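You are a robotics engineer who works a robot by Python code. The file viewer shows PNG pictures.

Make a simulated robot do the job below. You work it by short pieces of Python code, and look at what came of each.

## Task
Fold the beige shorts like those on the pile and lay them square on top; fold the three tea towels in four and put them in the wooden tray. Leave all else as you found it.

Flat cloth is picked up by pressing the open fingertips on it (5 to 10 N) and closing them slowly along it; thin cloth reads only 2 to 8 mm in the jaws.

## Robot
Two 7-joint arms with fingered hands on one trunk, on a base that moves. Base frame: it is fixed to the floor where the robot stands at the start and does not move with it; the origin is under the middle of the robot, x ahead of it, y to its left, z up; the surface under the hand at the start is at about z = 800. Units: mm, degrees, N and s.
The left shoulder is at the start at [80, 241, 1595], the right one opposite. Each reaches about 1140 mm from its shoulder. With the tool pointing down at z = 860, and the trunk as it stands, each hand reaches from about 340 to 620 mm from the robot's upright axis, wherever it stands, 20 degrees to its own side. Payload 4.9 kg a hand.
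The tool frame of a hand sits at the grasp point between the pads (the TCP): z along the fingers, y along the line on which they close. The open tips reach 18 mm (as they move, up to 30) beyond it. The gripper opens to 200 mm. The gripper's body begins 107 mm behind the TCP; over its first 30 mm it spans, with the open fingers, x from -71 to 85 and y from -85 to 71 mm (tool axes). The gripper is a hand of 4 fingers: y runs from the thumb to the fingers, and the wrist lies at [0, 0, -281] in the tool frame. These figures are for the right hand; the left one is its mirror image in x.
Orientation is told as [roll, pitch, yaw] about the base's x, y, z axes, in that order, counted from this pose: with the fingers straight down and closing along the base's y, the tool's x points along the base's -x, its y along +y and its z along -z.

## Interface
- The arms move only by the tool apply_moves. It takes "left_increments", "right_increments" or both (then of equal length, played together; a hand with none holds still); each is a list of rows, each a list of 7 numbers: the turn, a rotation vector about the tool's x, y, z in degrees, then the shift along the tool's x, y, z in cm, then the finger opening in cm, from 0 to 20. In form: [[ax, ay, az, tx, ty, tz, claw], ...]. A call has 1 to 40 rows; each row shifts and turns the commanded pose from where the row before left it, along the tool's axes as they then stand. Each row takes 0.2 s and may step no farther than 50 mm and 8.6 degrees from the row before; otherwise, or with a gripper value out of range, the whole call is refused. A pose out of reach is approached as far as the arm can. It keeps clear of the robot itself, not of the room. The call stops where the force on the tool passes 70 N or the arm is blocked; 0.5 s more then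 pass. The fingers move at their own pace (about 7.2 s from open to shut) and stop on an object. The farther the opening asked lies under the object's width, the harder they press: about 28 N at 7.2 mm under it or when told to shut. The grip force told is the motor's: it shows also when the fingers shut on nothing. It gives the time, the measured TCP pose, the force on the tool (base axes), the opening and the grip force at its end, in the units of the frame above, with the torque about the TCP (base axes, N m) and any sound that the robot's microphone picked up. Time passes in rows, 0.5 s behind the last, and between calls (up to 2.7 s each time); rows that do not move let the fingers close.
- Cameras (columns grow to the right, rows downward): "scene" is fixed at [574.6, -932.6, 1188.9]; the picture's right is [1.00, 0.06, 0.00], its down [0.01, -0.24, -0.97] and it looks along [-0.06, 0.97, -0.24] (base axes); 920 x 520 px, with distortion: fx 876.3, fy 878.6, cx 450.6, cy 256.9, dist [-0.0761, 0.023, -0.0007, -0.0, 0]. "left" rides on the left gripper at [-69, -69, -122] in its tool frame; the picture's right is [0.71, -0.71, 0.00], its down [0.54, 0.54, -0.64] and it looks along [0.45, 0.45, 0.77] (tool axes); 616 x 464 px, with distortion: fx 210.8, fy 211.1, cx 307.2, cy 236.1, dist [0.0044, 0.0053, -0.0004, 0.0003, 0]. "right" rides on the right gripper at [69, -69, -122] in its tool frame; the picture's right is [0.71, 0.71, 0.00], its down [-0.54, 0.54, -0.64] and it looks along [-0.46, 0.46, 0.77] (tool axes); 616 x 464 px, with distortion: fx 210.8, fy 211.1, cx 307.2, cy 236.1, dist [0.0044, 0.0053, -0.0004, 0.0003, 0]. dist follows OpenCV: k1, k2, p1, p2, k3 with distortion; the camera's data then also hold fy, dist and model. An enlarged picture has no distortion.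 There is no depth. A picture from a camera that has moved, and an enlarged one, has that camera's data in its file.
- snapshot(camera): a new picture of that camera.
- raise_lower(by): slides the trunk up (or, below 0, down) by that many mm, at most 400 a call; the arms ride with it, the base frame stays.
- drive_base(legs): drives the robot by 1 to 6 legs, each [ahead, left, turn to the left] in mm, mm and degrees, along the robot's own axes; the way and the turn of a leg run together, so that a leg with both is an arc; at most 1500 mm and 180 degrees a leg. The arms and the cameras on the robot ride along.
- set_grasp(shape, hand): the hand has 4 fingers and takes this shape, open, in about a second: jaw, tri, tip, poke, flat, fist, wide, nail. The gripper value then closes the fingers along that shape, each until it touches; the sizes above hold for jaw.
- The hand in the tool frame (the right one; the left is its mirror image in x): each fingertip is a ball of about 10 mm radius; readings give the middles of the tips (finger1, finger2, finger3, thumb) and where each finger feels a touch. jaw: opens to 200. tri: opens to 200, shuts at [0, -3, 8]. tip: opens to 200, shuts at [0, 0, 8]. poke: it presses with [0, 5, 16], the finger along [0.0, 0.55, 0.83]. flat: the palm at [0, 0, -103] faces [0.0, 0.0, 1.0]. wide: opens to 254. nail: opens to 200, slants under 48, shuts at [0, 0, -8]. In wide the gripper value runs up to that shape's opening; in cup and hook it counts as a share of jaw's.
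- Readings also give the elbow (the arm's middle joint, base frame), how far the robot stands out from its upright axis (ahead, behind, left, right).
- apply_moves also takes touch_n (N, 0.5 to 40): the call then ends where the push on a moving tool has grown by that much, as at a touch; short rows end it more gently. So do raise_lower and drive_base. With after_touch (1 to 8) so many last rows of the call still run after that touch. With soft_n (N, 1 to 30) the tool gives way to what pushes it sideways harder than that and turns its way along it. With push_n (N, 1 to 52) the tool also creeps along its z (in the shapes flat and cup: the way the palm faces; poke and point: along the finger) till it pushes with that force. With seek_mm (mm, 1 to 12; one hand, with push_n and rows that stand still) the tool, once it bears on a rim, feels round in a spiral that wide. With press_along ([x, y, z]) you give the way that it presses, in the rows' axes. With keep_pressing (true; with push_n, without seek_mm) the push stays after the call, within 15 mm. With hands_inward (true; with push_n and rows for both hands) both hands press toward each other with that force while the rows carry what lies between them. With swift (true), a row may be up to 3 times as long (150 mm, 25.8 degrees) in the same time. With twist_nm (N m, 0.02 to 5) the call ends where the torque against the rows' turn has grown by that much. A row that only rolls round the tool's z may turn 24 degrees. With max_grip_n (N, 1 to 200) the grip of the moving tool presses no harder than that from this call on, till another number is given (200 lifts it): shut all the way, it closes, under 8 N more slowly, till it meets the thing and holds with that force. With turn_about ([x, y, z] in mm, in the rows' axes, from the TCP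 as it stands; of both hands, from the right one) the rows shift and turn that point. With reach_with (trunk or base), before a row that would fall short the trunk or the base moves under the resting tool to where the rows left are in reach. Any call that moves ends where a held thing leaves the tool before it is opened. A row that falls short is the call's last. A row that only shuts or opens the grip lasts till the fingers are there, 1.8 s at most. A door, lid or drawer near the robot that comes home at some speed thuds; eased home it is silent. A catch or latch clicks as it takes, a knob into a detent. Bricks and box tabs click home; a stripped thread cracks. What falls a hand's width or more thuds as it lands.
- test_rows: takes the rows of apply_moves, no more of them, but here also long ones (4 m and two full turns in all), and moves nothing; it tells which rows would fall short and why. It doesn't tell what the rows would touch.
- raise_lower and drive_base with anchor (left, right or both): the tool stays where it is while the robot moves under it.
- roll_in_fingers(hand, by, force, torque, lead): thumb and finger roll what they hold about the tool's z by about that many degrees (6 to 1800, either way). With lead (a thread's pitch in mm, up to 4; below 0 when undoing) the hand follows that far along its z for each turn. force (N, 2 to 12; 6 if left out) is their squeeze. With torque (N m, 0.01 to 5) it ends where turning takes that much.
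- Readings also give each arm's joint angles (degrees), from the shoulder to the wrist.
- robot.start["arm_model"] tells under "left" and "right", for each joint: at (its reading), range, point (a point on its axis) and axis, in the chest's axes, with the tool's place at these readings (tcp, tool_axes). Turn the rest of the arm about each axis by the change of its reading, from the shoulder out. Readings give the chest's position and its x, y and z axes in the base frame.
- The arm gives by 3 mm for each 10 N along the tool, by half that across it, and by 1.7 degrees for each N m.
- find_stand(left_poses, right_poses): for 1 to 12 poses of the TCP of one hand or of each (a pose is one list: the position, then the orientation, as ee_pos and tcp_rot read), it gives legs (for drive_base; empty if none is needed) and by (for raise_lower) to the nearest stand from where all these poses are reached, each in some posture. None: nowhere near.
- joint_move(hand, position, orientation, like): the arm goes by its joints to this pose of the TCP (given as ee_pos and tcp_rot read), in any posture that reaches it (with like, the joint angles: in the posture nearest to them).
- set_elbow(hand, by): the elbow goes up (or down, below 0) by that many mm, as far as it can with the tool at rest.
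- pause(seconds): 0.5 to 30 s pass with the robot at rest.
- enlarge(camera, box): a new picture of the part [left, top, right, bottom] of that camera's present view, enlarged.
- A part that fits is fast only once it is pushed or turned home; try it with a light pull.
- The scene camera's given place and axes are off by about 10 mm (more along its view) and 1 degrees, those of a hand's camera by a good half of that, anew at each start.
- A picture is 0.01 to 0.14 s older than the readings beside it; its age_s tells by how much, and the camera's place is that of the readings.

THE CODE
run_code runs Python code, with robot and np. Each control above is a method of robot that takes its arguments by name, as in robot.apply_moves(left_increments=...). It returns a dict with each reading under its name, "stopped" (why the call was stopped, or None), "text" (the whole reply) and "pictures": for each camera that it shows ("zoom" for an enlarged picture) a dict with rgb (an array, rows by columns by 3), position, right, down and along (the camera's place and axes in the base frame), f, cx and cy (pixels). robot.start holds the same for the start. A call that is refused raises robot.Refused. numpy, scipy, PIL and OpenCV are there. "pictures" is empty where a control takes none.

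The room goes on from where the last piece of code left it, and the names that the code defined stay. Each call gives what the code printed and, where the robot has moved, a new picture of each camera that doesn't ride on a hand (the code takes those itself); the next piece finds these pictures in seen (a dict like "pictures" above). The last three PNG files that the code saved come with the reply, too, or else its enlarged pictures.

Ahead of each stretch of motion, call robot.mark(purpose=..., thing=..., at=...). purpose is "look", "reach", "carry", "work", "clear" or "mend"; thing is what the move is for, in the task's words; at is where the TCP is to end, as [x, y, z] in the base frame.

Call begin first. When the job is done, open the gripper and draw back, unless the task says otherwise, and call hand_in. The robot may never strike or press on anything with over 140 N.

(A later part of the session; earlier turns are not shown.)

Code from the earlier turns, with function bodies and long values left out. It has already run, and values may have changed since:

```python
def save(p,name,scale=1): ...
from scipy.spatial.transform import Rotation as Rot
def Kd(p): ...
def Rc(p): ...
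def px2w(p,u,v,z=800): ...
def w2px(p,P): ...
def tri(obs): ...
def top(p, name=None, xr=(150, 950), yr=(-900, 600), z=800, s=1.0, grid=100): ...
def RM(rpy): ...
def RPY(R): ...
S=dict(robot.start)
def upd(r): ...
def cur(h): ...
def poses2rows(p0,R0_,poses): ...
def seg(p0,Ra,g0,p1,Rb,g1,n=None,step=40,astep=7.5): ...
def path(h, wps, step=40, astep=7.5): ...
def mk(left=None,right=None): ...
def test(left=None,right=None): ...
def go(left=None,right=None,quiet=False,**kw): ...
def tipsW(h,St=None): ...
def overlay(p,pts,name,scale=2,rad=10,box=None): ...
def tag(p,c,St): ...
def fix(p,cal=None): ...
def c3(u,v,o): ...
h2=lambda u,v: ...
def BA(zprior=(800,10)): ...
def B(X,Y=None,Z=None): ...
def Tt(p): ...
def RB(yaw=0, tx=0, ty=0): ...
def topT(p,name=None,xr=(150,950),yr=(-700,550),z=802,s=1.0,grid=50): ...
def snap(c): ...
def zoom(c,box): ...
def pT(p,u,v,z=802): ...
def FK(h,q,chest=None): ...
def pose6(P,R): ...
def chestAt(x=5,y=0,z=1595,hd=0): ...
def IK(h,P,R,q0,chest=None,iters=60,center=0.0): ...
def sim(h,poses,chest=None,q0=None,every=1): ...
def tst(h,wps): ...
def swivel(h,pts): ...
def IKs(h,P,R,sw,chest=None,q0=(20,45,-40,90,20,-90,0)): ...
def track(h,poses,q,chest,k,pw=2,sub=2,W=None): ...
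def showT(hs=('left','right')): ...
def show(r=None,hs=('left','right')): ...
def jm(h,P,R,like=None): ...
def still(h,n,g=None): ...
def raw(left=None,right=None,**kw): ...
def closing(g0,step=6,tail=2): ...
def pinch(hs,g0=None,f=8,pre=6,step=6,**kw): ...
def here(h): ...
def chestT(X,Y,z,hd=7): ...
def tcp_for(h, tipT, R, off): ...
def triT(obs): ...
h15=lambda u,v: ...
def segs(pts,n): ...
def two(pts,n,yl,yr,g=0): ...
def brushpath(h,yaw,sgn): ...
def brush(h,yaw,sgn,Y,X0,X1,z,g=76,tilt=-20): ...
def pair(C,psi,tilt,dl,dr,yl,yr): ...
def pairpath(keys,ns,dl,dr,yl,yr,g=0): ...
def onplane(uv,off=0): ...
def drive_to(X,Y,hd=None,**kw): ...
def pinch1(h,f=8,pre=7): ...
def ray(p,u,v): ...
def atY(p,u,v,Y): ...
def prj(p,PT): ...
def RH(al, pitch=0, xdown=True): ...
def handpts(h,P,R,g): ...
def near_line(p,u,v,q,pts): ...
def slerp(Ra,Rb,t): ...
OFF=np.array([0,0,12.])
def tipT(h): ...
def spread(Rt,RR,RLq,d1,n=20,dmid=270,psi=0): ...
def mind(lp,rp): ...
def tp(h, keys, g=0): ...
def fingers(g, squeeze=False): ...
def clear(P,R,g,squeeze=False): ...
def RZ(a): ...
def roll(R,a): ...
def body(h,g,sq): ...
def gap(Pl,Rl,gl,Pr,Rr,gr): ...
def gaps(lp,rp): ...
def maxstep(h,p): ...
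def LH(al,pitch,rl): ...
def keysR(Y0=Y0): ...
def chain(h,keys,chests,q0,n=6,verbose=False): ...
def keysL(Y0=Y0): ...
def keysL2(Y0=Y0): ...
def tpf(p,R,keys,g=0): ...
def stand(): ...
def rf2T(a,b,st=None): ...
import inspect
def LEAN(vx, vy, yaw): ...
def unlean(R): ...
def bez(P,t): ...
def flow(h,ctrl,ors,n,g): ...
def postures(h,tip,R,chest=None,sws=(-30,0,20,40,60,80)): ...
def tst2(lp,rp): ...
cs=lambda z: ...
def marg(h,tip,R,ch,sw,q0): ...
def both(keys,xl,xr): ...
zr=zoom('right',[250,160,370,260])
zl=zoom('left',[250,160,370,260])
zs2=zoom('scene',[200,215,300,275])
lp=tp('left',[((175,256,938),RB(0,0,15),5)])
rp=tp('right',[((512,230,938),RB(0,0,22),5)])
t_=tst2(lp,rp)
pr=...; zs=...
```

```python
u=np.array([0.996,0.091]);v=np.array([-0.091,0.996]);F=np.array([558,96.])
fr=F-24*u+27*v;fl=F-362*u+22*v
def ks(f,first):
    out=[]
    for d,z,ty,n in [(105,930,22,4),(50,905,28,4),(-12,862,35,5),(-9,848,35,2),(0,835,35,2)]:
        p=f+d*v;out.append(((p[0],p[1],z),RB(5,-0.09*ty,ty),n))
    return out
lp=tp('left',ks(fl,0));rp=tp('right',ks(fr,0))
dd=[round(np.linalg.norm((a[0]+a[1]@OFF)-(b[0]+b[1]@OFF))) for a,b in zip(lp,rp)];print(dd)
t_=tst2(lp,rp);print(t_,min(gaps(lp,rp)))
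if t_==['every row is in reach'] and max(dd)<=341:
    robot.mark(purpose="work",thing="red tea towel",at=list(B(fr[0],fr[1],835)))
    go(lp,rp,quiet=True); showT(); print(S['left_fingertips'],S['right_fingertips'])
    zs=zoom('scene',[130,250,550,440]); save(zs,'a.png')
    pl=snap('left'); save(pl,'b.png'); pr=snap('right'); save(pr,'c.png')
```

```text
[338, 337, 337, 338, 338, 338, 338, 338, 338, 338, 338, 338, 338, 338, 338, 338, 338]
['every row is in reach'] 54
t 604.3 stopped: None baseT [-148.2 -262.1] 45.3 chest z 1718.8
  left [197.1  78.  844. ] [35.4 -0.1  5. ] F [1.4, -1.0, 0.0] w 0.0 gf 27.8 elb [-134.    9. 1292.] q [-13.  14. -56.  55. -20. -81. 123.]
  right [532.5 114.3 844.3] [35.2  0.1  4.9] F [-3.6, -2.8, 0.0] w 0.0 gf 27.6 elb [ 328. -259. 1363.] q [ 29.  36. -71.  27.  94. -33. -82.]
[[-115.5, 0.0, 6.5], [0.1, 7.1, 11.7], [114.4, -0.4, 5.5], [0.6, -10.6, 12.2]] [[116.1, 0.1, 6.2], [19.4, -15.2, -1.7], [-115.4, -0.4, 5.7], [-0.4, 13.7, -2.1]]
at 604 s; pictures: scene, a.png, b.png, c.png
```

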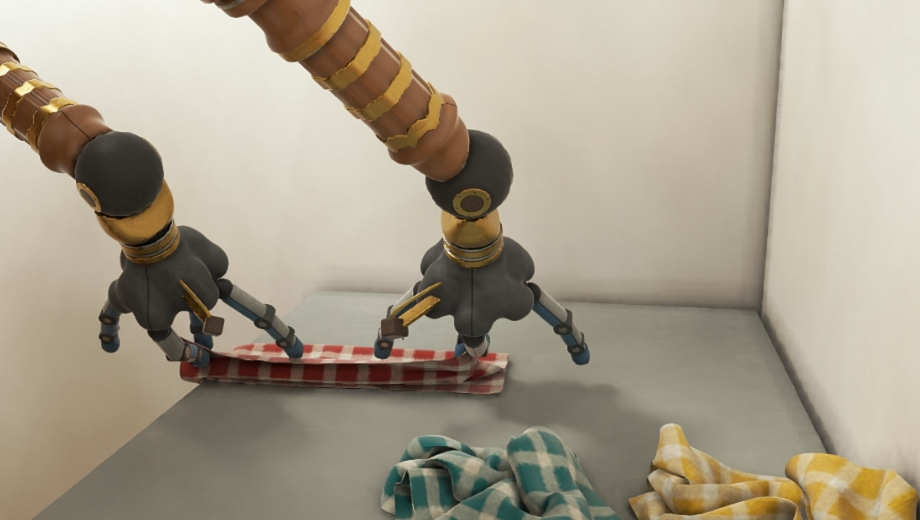

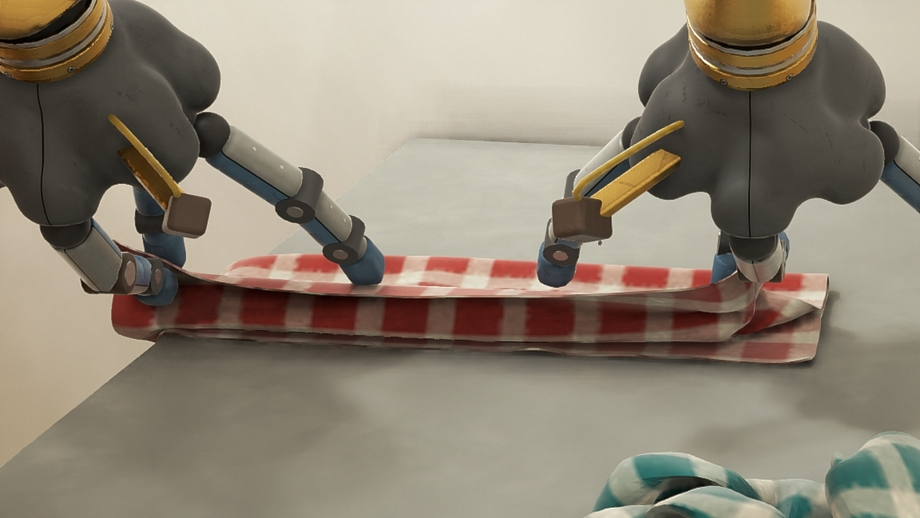

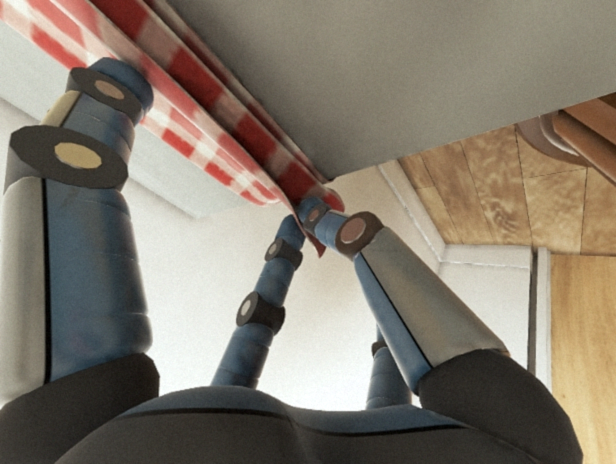

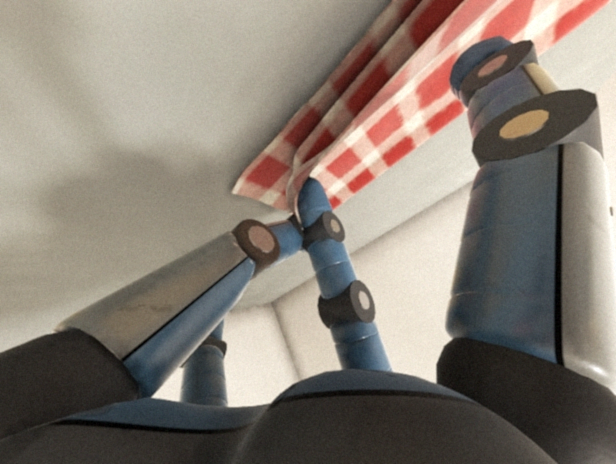

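```python
robot.mark(purpose="clear",thing="red tea towel",at=list(B(535,80,885)))
raw(left=still('left',3,26),right=still('right',3,26)); print(S['left_fingertips'],S['right_fingertips'])
zs=zoom('scene',[130,250,550,440]); save(zs,'a.png')
pl=snap('left'); save(pl,'b.png'); pr=snap('right'); save(pr,'c.png')
```

```text
t 606.0 stopped: None baseT [-148.2 -262.1] 45.3 chest z 1718.8
  left [197.   77.9 844. ] [35.4  0.   5. ] F [0.4, -0.9, -0.1] w 25.3 gf 0.0 elb [-133.    9. 1292.] q [-13.  14. -56.  55. -20. -81. 123.]
  right [532.7 114.4 844.5] [35.3  0.1  4.9] F [-2.9, -2.8, 0.0] w 26.6 gf 0.1 elb [ 328. -259. 1363.] q [ 29.  36. -71.  27.  94. -33. -82.]
[[-145.8, -0.2, -13.2], [0.5, 23.4, 8.3], [144.3, 1.2, -12.9], [0.5, -23.2, 7.8]] [[145.4, 0.1, -13.4], [0.0, 23.4, 8.3], [-145.3, -0.1, -13.6], [0.3, -23.6, 9.6]]
at 606 s; pictures: scene, a.png, b.png, c.png
```

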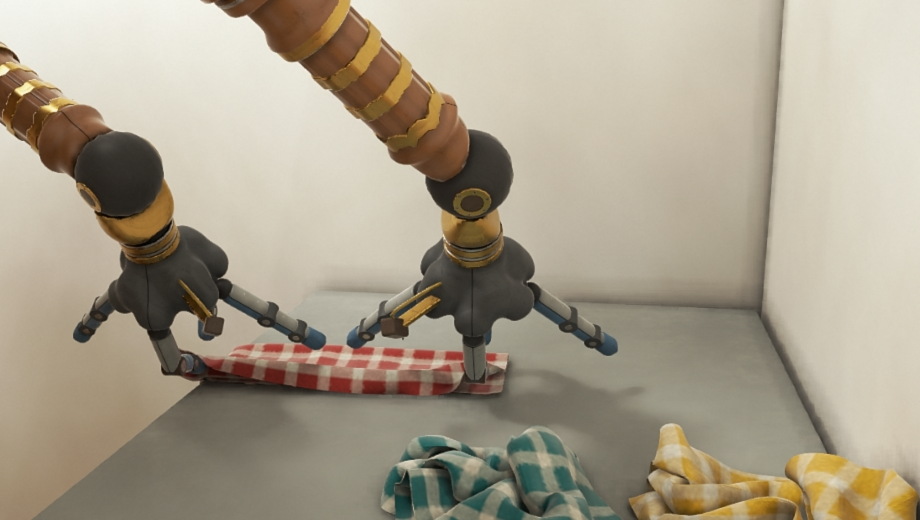

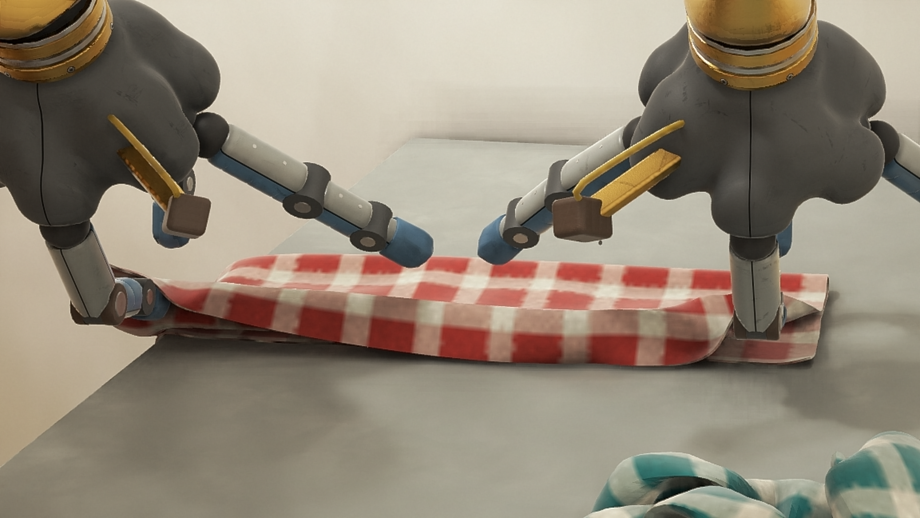

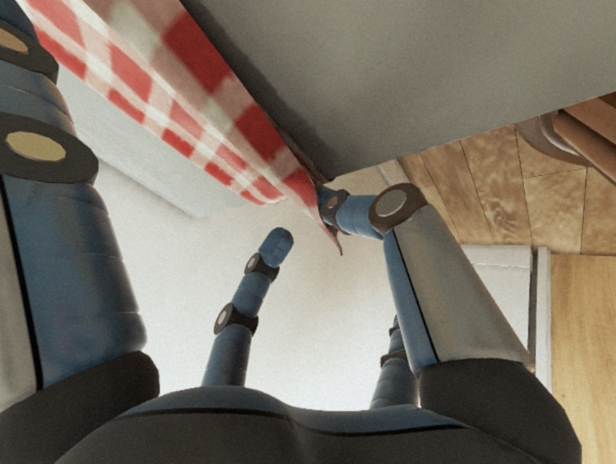

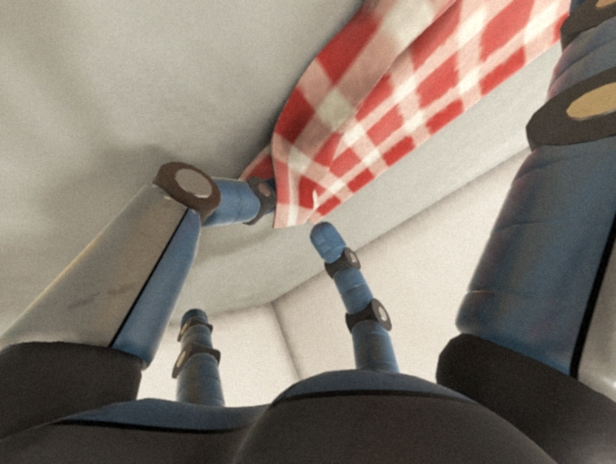

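```python
l0=tipT('left');r0=tipT('right')
lp=tp('left',[(l0+[3,-45,6],cur('left')[1],3),(l0+[5,-60,75],RB(5,0,20),4)],26)
rp=tp('right',[(r0+[3,-45,6],cur('right')[1],3),(r0+[5,-60,85],RB(5,0,20),4)],26)
print(tst2(lp,rp))
go(lp,rp,quiet=True); showT()
zs=zoom('scene',[150,300,550,420]); save(zs,'a.png')
pl=snap('left'); save(pl,'b.png'); pr=snap('right'); save(pr,'c.png')
```

```text
['every row is in reach']
t 608.6 stopped: None baseT [-148.2 -262.1] 45.3 chest z 1719.2
  left [200.4  21.3 920.5] [20.  -1.7  4.6] F [-1.1, 0.2, 1.5] w 25.3 gf 0.0 elb [-206.  -23. 1274.] q [ -3.   3. -51.  81. -18. -86. 105.]
  right [536.4  57.6 931. ] [20.2 -2.   4.7] F [0.0, -0.8, 0.8] w 26.6 gf 0.0 elb [ 374. -378. 1381.] q [ 55.  42. -97.  66.  54. -49. -30.]
at 609 s; pictures: scene, a.png, b.png, c.png
```

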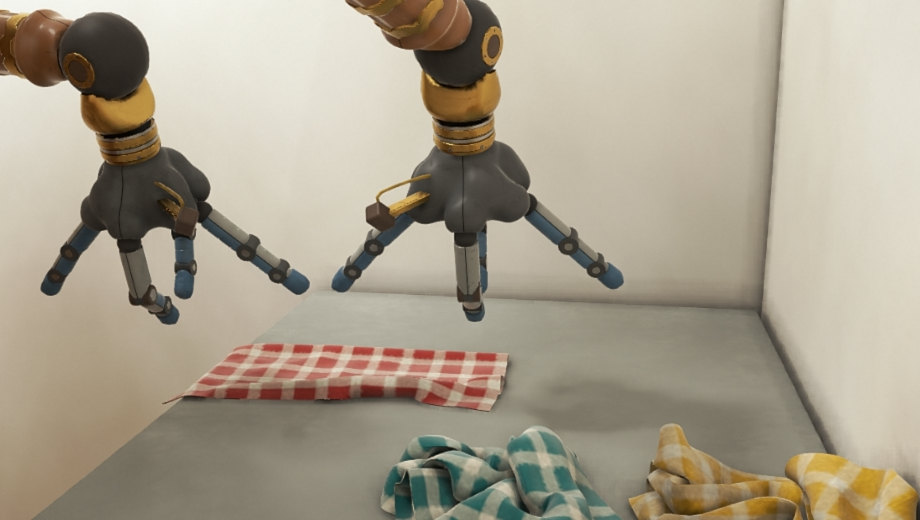

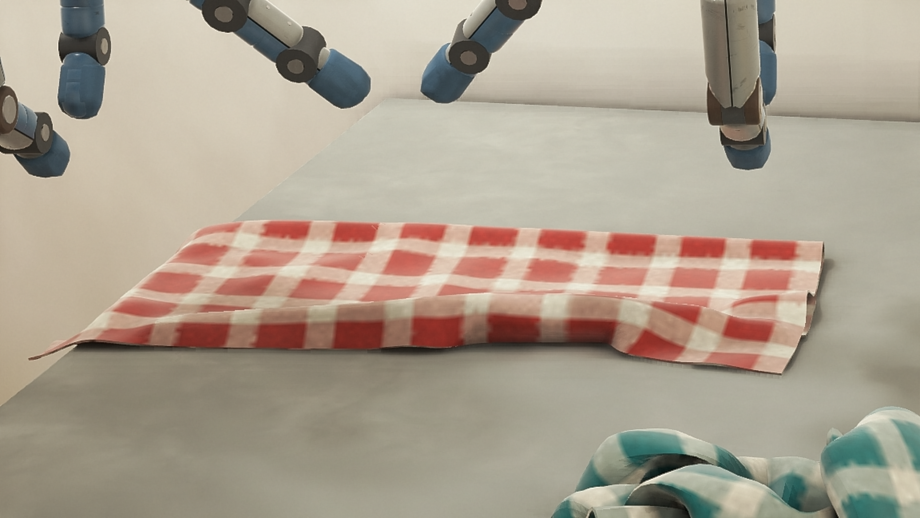

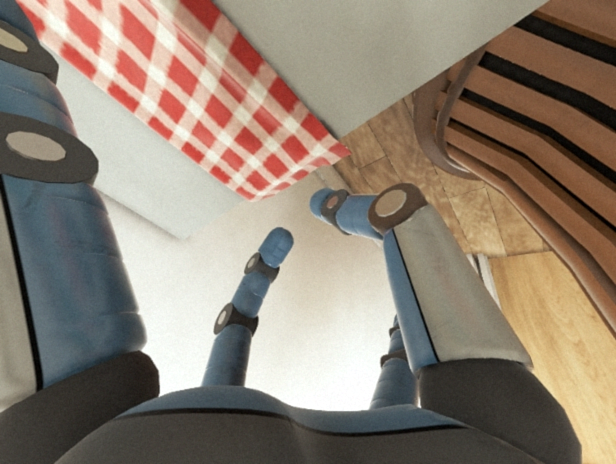

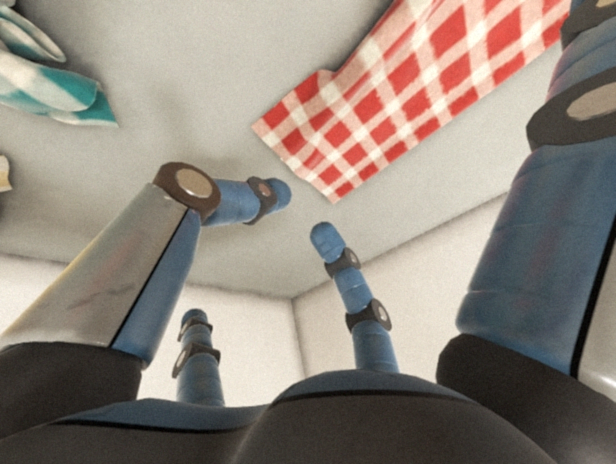

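```python
ps=snap('scene')
topT(zs,'a.png',xr=(140,620),yr=(-30,300),z=805,s=2.0)
zr=zoom('right',[230,0,600,230]); topT(zr,'b.png',xr=(140,620),yr=(-30,300),z=805,s=2.0)
zl=zoom('left',[20,0,380,230]); topT(zl,'c.png',xr=(140,620),yr=(-30,300),z=805,s=2.0)
```

```text
at 609 s; pictures: a.png, b.png, c.png
```

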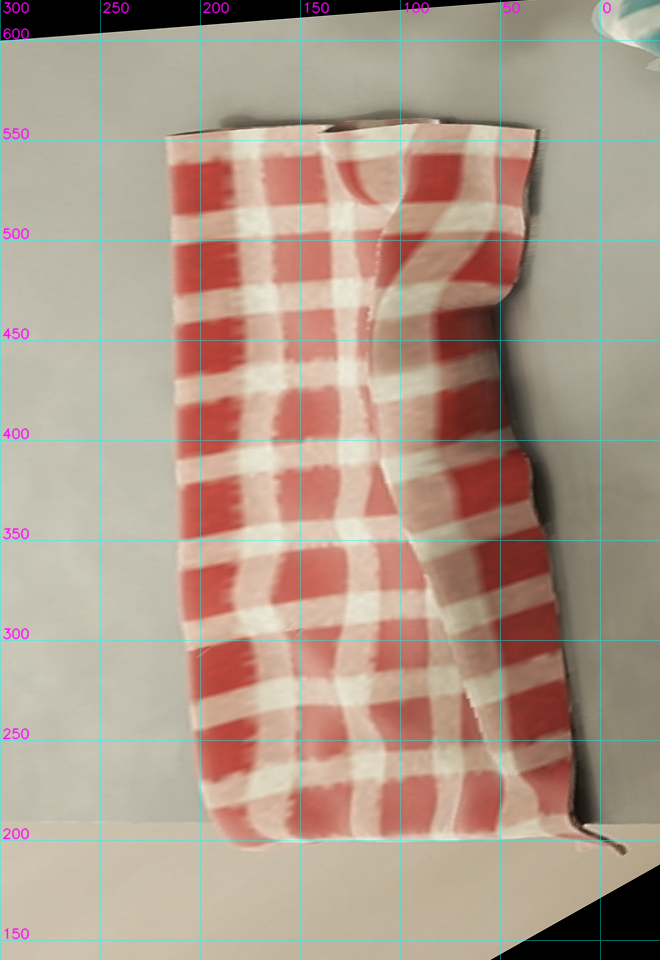

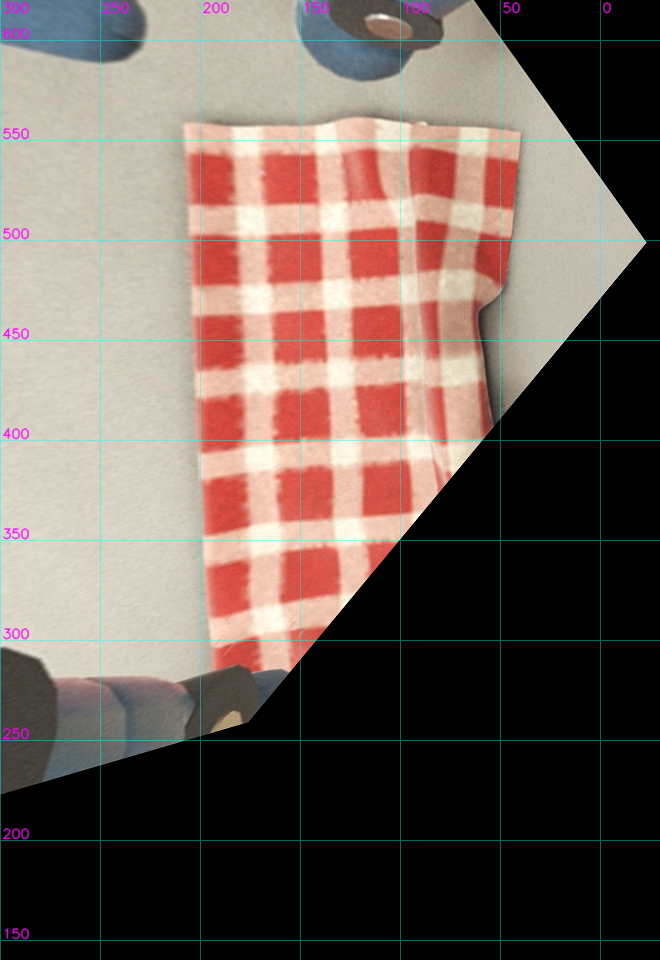

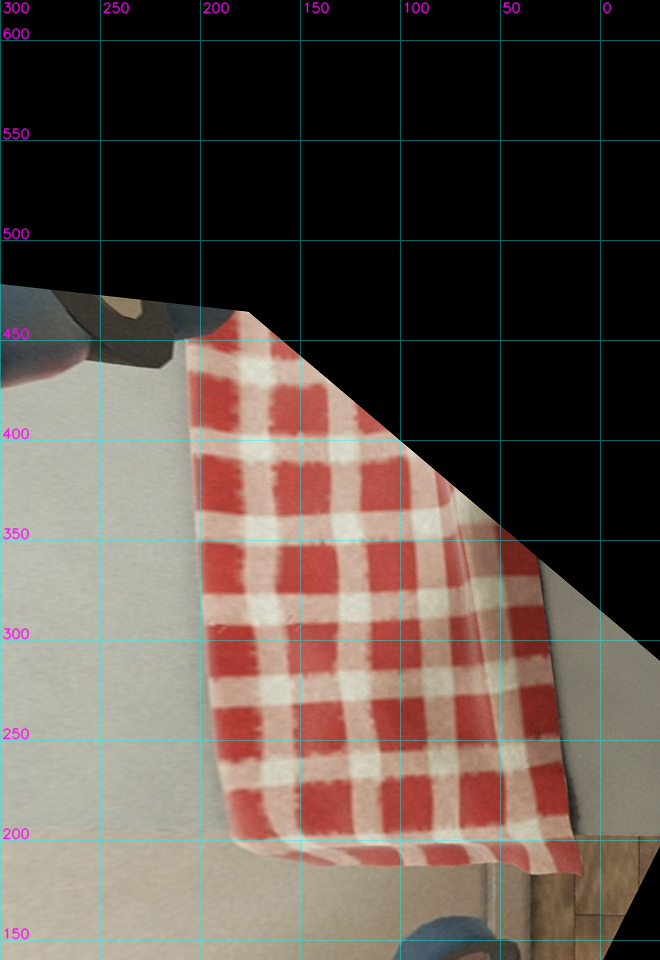

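```python
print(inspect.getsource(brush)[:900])
robot.mark(purpose="mend",thing="red tea towel",at=list(B(480,170,809)))
QR=RB(90,0,8)
rp=flow('right',[(510,130,900),(480,148,816)],[np.array([0,4,90])],13,50)
t_=tst2(None,rp);print(t_,maxstep('right',rp))
P,R=cur('left');print(min(gap(P,R,26,a[0],a[1],50) for a in rp))
```

```text
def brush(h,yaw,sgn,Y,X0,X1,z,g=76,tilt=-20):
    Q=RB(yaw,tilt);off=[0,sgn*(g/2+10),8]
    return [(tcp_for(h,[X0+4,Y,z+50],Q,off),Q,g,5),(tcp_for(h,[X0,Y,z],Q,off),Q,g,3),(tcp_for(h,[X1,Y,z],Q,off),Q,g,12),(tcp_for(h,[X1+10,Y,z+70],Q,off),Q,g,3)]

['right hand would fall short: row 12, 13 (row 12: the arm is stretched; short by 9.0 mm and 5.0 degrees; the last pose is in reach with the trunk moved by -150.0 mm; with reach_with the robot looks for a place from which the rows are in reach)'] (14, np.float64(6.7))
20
at 609 s; pictures: scene
```

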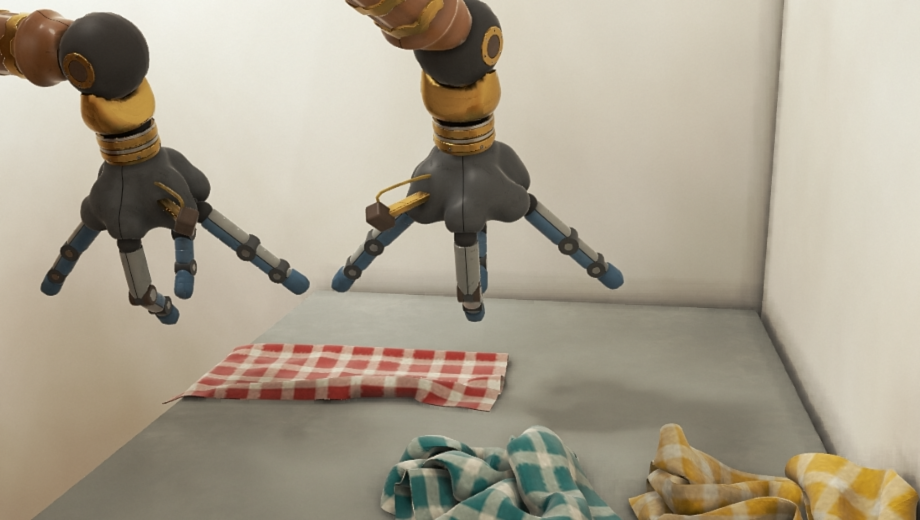

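```python
robot.mark(purpose="mend",thing="red tea towel",at=list(B(480,148,809)))
upd(robot.raise_lower(by=-130,anchor='both')); showT()
rp=flow('right',[(525,120,900),(480,148,815)],[np.array([0,3,90])],13,50)
t_=tst2(None,rp);print(t_)
if t_==['every row is in reach']:
    go(None,rp,quiet=True)
    raw(right=still('right',4),push_n=5); print(tipT('right'),S['right_fingertips'],S.get('right_touch'))
    pr=snap('right'); save(pr,'c.png')
```

```text
t 611.1 stopped: None baseT [-148.2 -262.1] 45.3 chest z 1590.8
  left [200.6  20.7 920.8] [20.  -1.7  4.6] F [-1.8, -0.8, 0.8] w 25.3 gf 0.0 elb [-214.  -29. 1145.] q [  -1.    2.  -51.  100.  -19. -103.   97.]
  right [536.6  57.4 931.6] [20.2 -2.   4.7] F [-0.5, -0.7, 0.4] w 26.6 gf 0.1 elb [ 406. -426. 1287.] q [ 62.  48. -98.  86.  53. -62. -20.]
['every row is in reach']
t 615.2 stopped: None baseT [-148.2 -262.1] 45.3 chest z 1589.0
  right [479.6 147.3 820.2] [-0.1 -3.  90.2] F [-1.1, -1.5, 2.5] w 50.9 gf 0.1 elb [ 406. -212. 1326.] q [  26.   55. -105.   54.   67.  -56.  -95.]
[479.6 148.  808.2] [[145.4, 0.1, -13.4], [-0.3, 34.9, 8.1], [-145.3, -0.1, -13.6], [0.2, -34.0, 8.2]] [None, [0.3, 13.0, 21.9], None, None]
at 615 s; pictures: scene, c.png
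```

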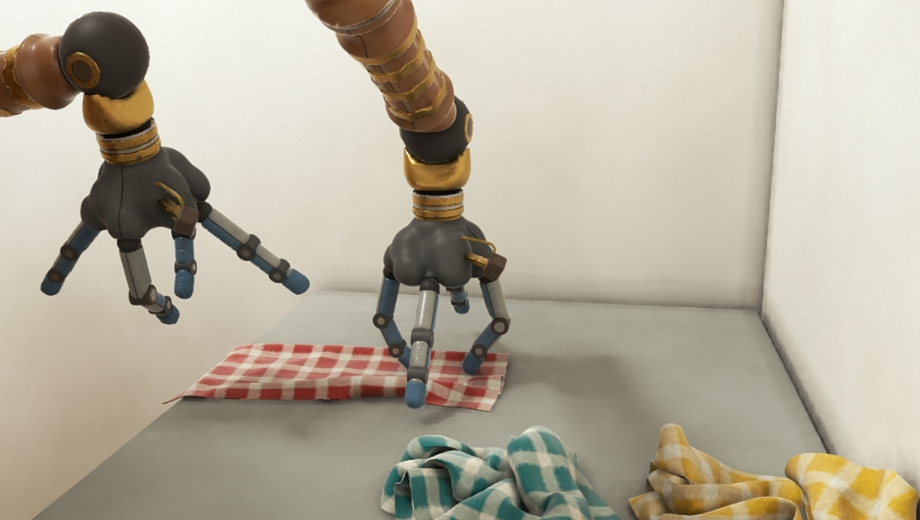

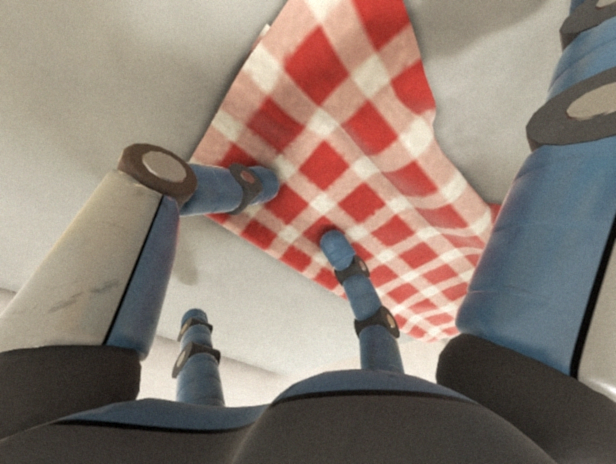

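```python
print('lower corner before',pT(pr,268,26).round())
r0=tipT('right')
rp=tp('right',[(r0+[-2,20,0],cur('right')[1],4)],50)
go(None,rp,quiet=True,push_n=5); showT(['right']);print(S['right_fingertips'])
pr=snap('right'); save(pr,'c.png'); zs=zoom('scene',[150,300,550,420]); save(zs,'a.png')
```

```text
lower corner before [558.  90. 802.]
t 616.5 stopped: None baseT [-148.2 -262.1] 45.3 chest z 1588.9
  right [477.8 166.8 820. ] [ 0.1 -2.9 90.2] F [-2.3, -2.2, 5.5] w 50.7 gf 0.0 elb [ 394. -190. 1326.] q [  22.   55. -103.   49.   69.  -56.  -97.]
[[145.4, 0.1, -13.4], [-0.5, 34.3, 7.6], [-145.3, -0.1, -13.6], [0.2, -34.9, 8.5]]
at 617 s; pictures: scene, c.png, a.png
```

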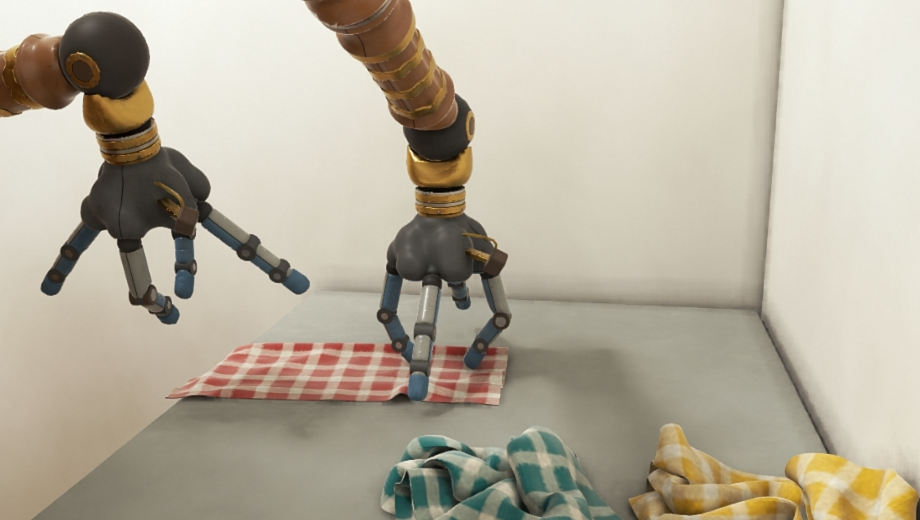

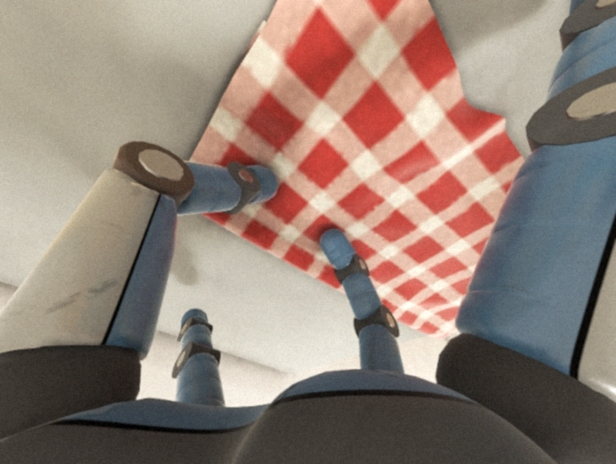

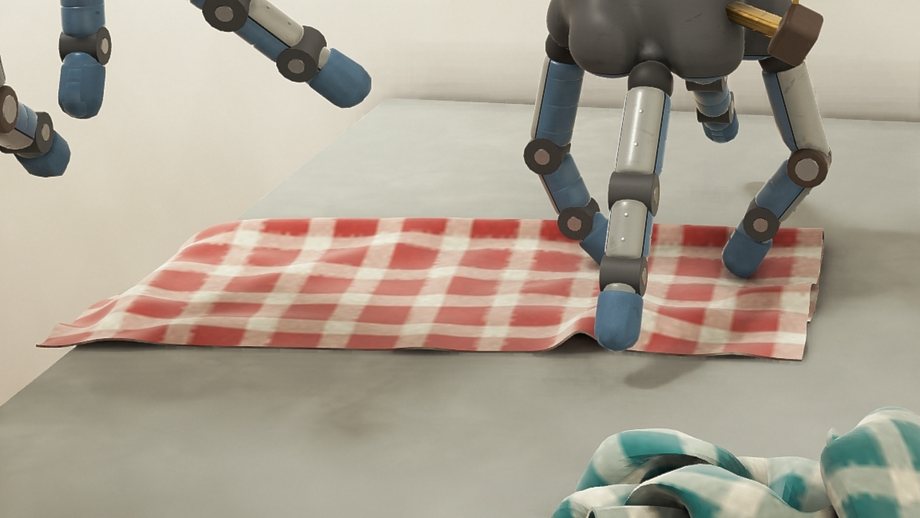

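```python
print('lower corner after',pT(pr,264,21).round(), 'fold',pT(pr,205,215).round())
topT(zs,'a.png',xr=(140,620),yr=(-30,300),z=804,s=2.0)
zr=zoom('right',[180,0,340,120]); save(zr,'b.png')
zs2=zoom('scene',[450,335,530,415]); save(zs2,'c.png')
```

```text
lower corner after [559. 110. 802.] fold [526. 229. 802.]
at 617 s; pictures: a.png, b.png, c.png
```

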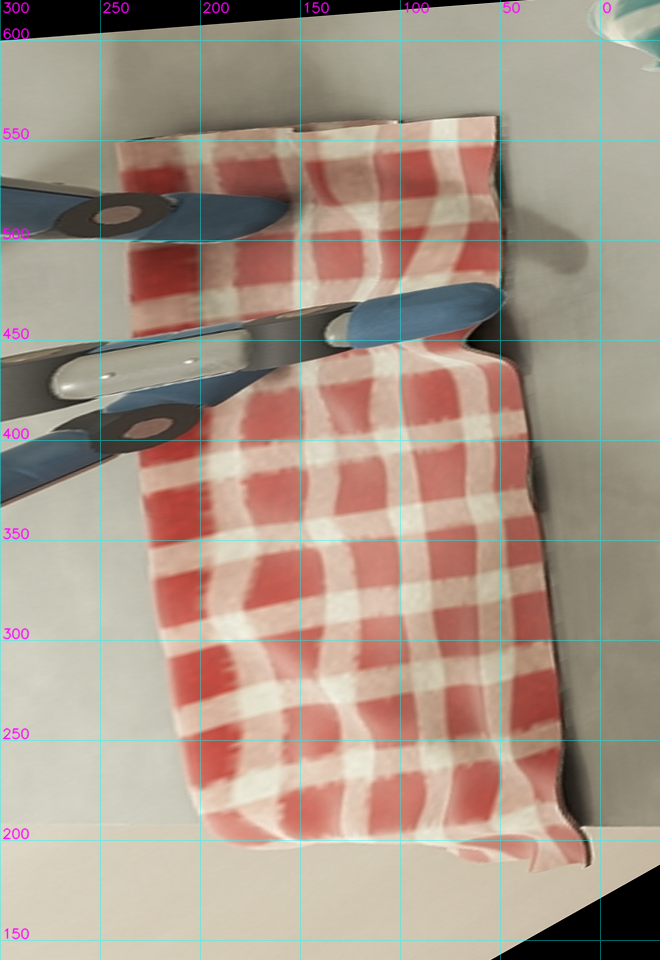

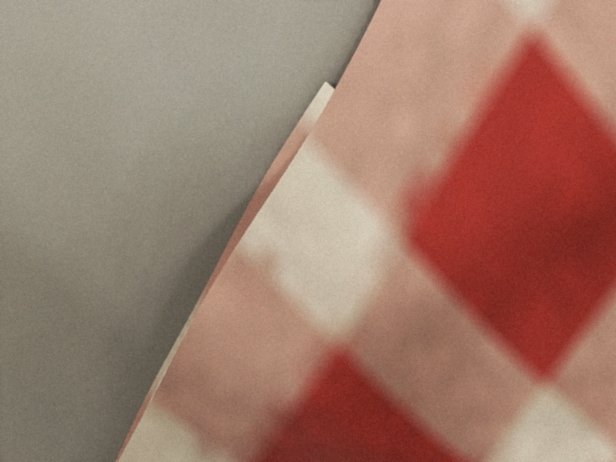

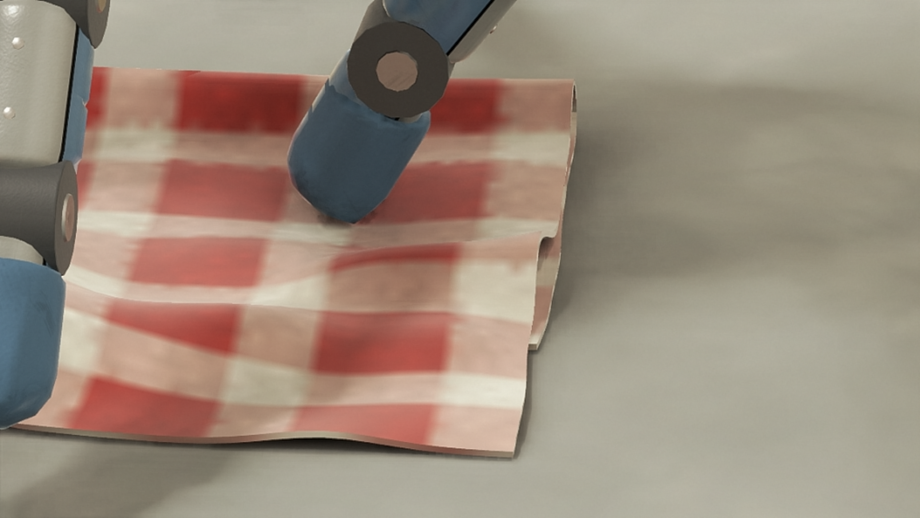

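```python
lp=flow('left',[(235,100,900),(272,136,815)],[np.array([0,0,90])],13,50)
print(tst2(lp,None),maxstep('left',lp))
P,R=cur('right');print([gap(a[0],a[1],50,P,R,50) for a in lp])
def rigid(pl0,Rl0,pr0,Rr0,c0,cs,angs,g=50):
    lp=[];rp=[]
    for c,a in zip(cs,angs):
        M=Rot.from_euler('z',a,degrees=True).as_matrix()
        for out,p,R in((lp,pl0,Rl0),(rp,pr0,Rr0)):
            q=M@(np.array(p)-np.array([c0[0],c0[1],0]))+np.array([c[0],c[1],0]);Q=RZ(a)@R
            out.append((B(q)-Q@OFF,Q,g))
    return lp,rp
c0=np.array([376,151.]);n=24
angs=[-97*i/n for i in range(1,n+1)]
cs_=[]
for i,a in enumerate(angs):
    t=(i+1)/n;ang=np.radians(217+a)
    cs_.append((187-19*t-237*np.cos(ang),151-105*max(0,(t-0.4)/0.6)**1.3))
l2,r2=rigid((272,136,808),RB(90),tipT('right'),cur('right')[1],c0,cs_,angs)
print(np.round(cs_[::4]),np.round(cs_[-1]))
ql=sim('left',lp,every=99); sim('left',l2,q0=ql,every=8); sim('right',r2,every=8)
```

```text
['every row is in reach'] (15, np.float64(6.7))
[86, 72, 64, 55, 54, 59, 69, 81, 75, 64, 59, 49, 33]
[[385. 151.]
 [410. 151.]
 [417. 151.]
 [405. 135.]
 [375. 107.]
 [329.  74.]] [286.  46.]
left [206.  33. 919.] err 0 0 q [  -0.    3.  -50.   99.  -16. -102.  103.] elbT [-205.  -19. 1144.]
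left [272. 136. 827.] err 0 0 q [ -3.  17. -34.  73.   9. -87. 170.] elbT [-131.   58. 1170.]
left [280. 143. 820.] err 0 0 q [ -3.  18. -35.  70.  10. -85. 166.] elbT [-120.   66. 1176.]
left [324. 201. 820.] err 0 0 q [ -3.  29. -39.  55.  18. -79. 133.] elbT [ -65.  113. 1215.]
left [323. 198. 820.] err 0 0 q [ -0.  30. -45.  56.  21. -79. 103.] elbT [ -67.  123. 1218.]
left [284. 151. 820.] err 0 0 q [  8.  23. -53.  68.  19. -83.  78.] elbT [-119.  105. 1188.]
right [488. 160. 820.] err 0 0 q [  22.   55. -102.   48.   69.  -56.  -96.] elbT [ 394. -191. 1325.]
right [508. 103. 820.] err 0 0 q [  32.   53. -104.   57.   61.  -59.  -61.] elbT [ 414. -253. 1315.]
right [427.  18. 820.] err 0 0 q [  51.   47. -111.   81.   45.  -68.  -18.] elbT [ 401. -364. 1276.]
right [290. -57. 820.] err 0 0 q [  70.   38. -126.  100.   28.  -78.   18.] elbT [ 327. -449. 1223.]
at 617 s; pictures: scene
```

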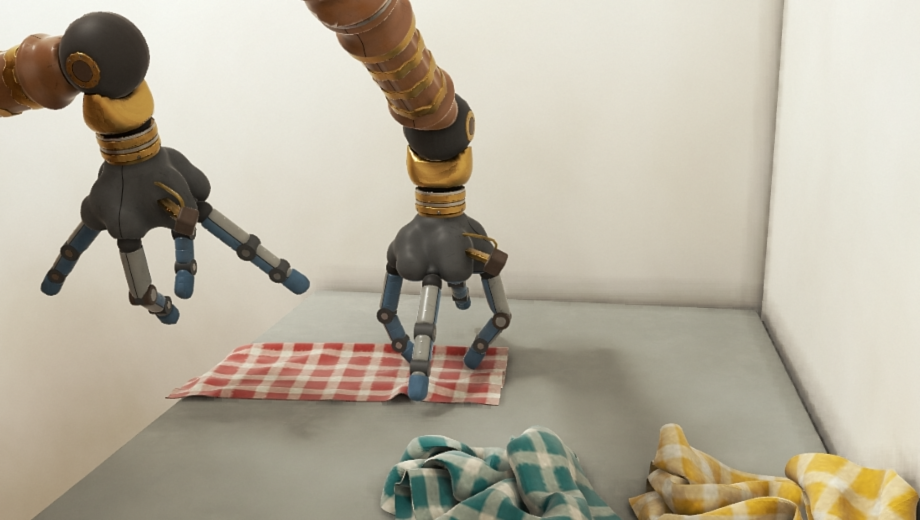

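```python
for yw in (45,55,65,-60,-90):
    lp=flow('left',[(225,100,900),(262,132,815)],[np.array([0,0,yw])],12,50)
    print(yw,min(gap(a[0],a[1],50,P,R,50) for a in lp),maxstep('left',lp),sim('left',lp,every=99).round())
```

```text
left [205.  33. 919.] err 0 0 q [   0.    3.  -50.   99.  -16. -102.   99.] elbT [-206.  -20. 1144.]
left [262. 132. 827.] err 0 0 q [  1.  16. -39.  75.  10. -87. 126.] elbT [-142.   58. 1167.]
45 24 (16, np.float64(3.7)) [  1.  16. -39.  75.  10. -87. 126.]
left [205.  33. 919.] err 0 0 q [   0.    3.  -50.   99.  -16. -102.  100.] elbT [-206.  -20. 1144.]
left [262. 132. 827.] err 0 0 q [  1.  15. -38.  75.   9. -87. 135.] elbT [-142.   57. 1167.]
55 36 (16, np.float64(4.5)) [  1.  15. -38.  75.   9. -87. 135.]
left [205.  33. 919.] err 0 0 q [   0.    3.  -50.   99.  -16. -102.  101.] elbT [-206.  -20. 1144.]
left [262. 132. 827.] err 0 0 q [ -0.  15. -37.  75.   9. -87. 145.] elbT [-142.   55. 1167.]
65 41 (16, np.float64(5.3)) [ -0.  15. -37.  75.   9. -87. 145.]
left [205.  33. 919.] err 0 0 q [   0.    3.  -51.   99.  -16. -102.   91.] elbT [-206.  -20. 1144.]
left [262. 132. 827.] err 0 0 q [  8.  17. -48.  75.  13. -87.  23.] elbT [-144.   75. 1170.]
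-60 46 (16, np.float64(5.7)) [  8.  17. -48.  75.  13. -87.  23.]
left [205.  33. 919.] err 0 0 q [   0.    3.  -51.   99.  -16. -102.   88.] elbT [-206.  -20. 1144.]
left [262. 132. 827.] err 0 0 q [ 10.  18. -52.  75.  14. -87.  -6.] elbT [-145.   81. 1172.]
-90 43 (16, np.float64(8.1)) [ 10.  18. -52.  75.  14. -87.  -6.]
at 617 s; pictures: none, as the robot has not moved
```

```python
robot.mark(purpose="mend",thing="red tea towel",at=list(B(262,132,809)))
lp=flow('left',[(225,100,900),(262,132,812)],[np.array([0,0,60])],11,50)
go(lp,None,quiet=True)
raw(left=still('left',3),push_n=5); print(tipT('left'),tipT('right'))
l2,r2=rigid(tipT('left'),cur('left')[1],tipT('right'),cur('right')[1],c0,cs_,angs)
t_=tst2(l2,r2);print(t_,min(gaps(l2,r2)),maxstep('left',l2),maxstep('right',r2))
if t_==['every row is in reach']:
    robot.mark(purpose="mend",thing="red tea towel",at=list(B(290,-57,809)))
    go(l2[:14],r2[:14],quiet=True,push_n=5); showT()
    pl=snap('left'); save(pl,'b.png'); pr=snap('right'); save(pr,'c.png')
```

```text
t 620.4 stopped: None baseT [-148.2 -262.1] 45.3 chest z 1589.0
  left [262.3 131.8 819.9] [ 0.  -0.1 59.9] F [-0.7, -0.3, 1.6] w 50.5 gf 0.0 elb [-145.   56. 1166.] q [  1.  15. -39.  75.   9. -87. 141.]
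[262.3 131.9 807.9] [478.1 168.5 808.5]
['every row is in reach'] 38 (11, np.float64(4.0)) (24, np.float64(4.0))
t 623.8 stopped: None baseT [-148.2 -262.1] 45.3 chest z 1589.0
  left [320.5 213.  819.8] [-0.1  0.1  3.4] F [0.6, 0.9, 7.3] w 50.2 gf 0.0 elb [ -73.  127. 1216.] q [  1.  30. -45.  56.  21. -79.  83.]
  right [469.2  52.4 820.1] [ 0.2 -2.9 33.7] F [0.3, -0.3, 8.9] w 50.7 gf 0.1 elb [ 406. -328. 1284.] q [  45.   48. -105.   73.   49.  -66.  -35.]
at 624 s; pictures: scene, b.png, c.png
```

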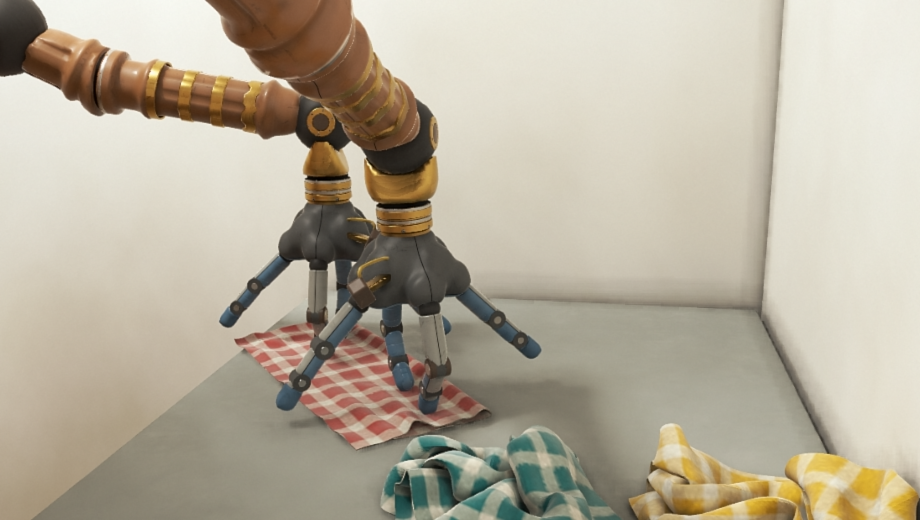

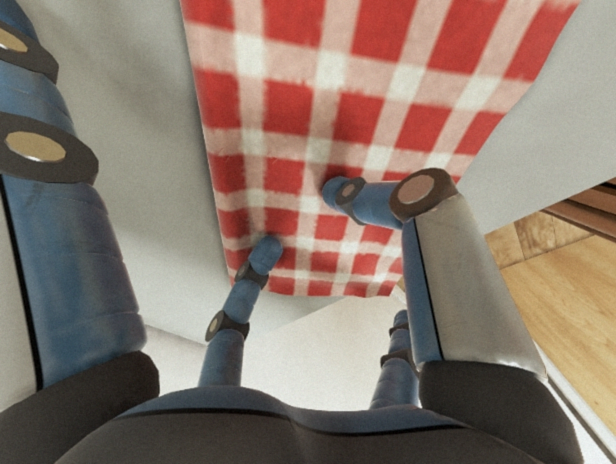

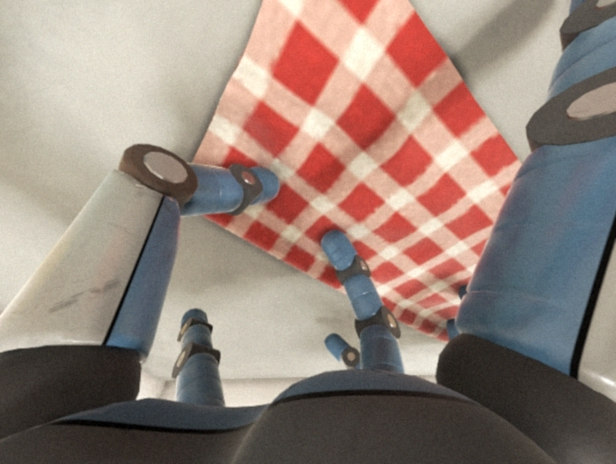

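```python
go(l2[14:],r2[14:],quiet=True,push_n=5); showT()
pl=snap('left'); save(pl,'b.png'); pr=snap('right'); save(pr,'c.png')
ps=snap('scene'); topT(ps,'a.png',xr=(100,500),yr=(-220,320),z=803,s=1.6)
```

```text
t 626.2 stopped: None baseT [-148.2 -262.1] 45.3 chest z 1589.1
  left [281.5 161.6 819.5] [  0.2  -0.6 -37.3] F [0.0, 0.8, 9.5] w 49.0 gf 0.1 elb [-126.  107. 1186.] q [ 10.  23. -54.  70.  18. -83.  47.]
  right [289.1 -57.  820.4] [ 0.  -2.6 -7.3] F [0.2, 1.2, 8.0] w 48.9 gf 0.0 elb [ 304. -456. 1210.] q [  74.   35. -126.  101.   26.  -81.   15.]
at 626 s; pictures: scene, b.png, c.png, a.png
```

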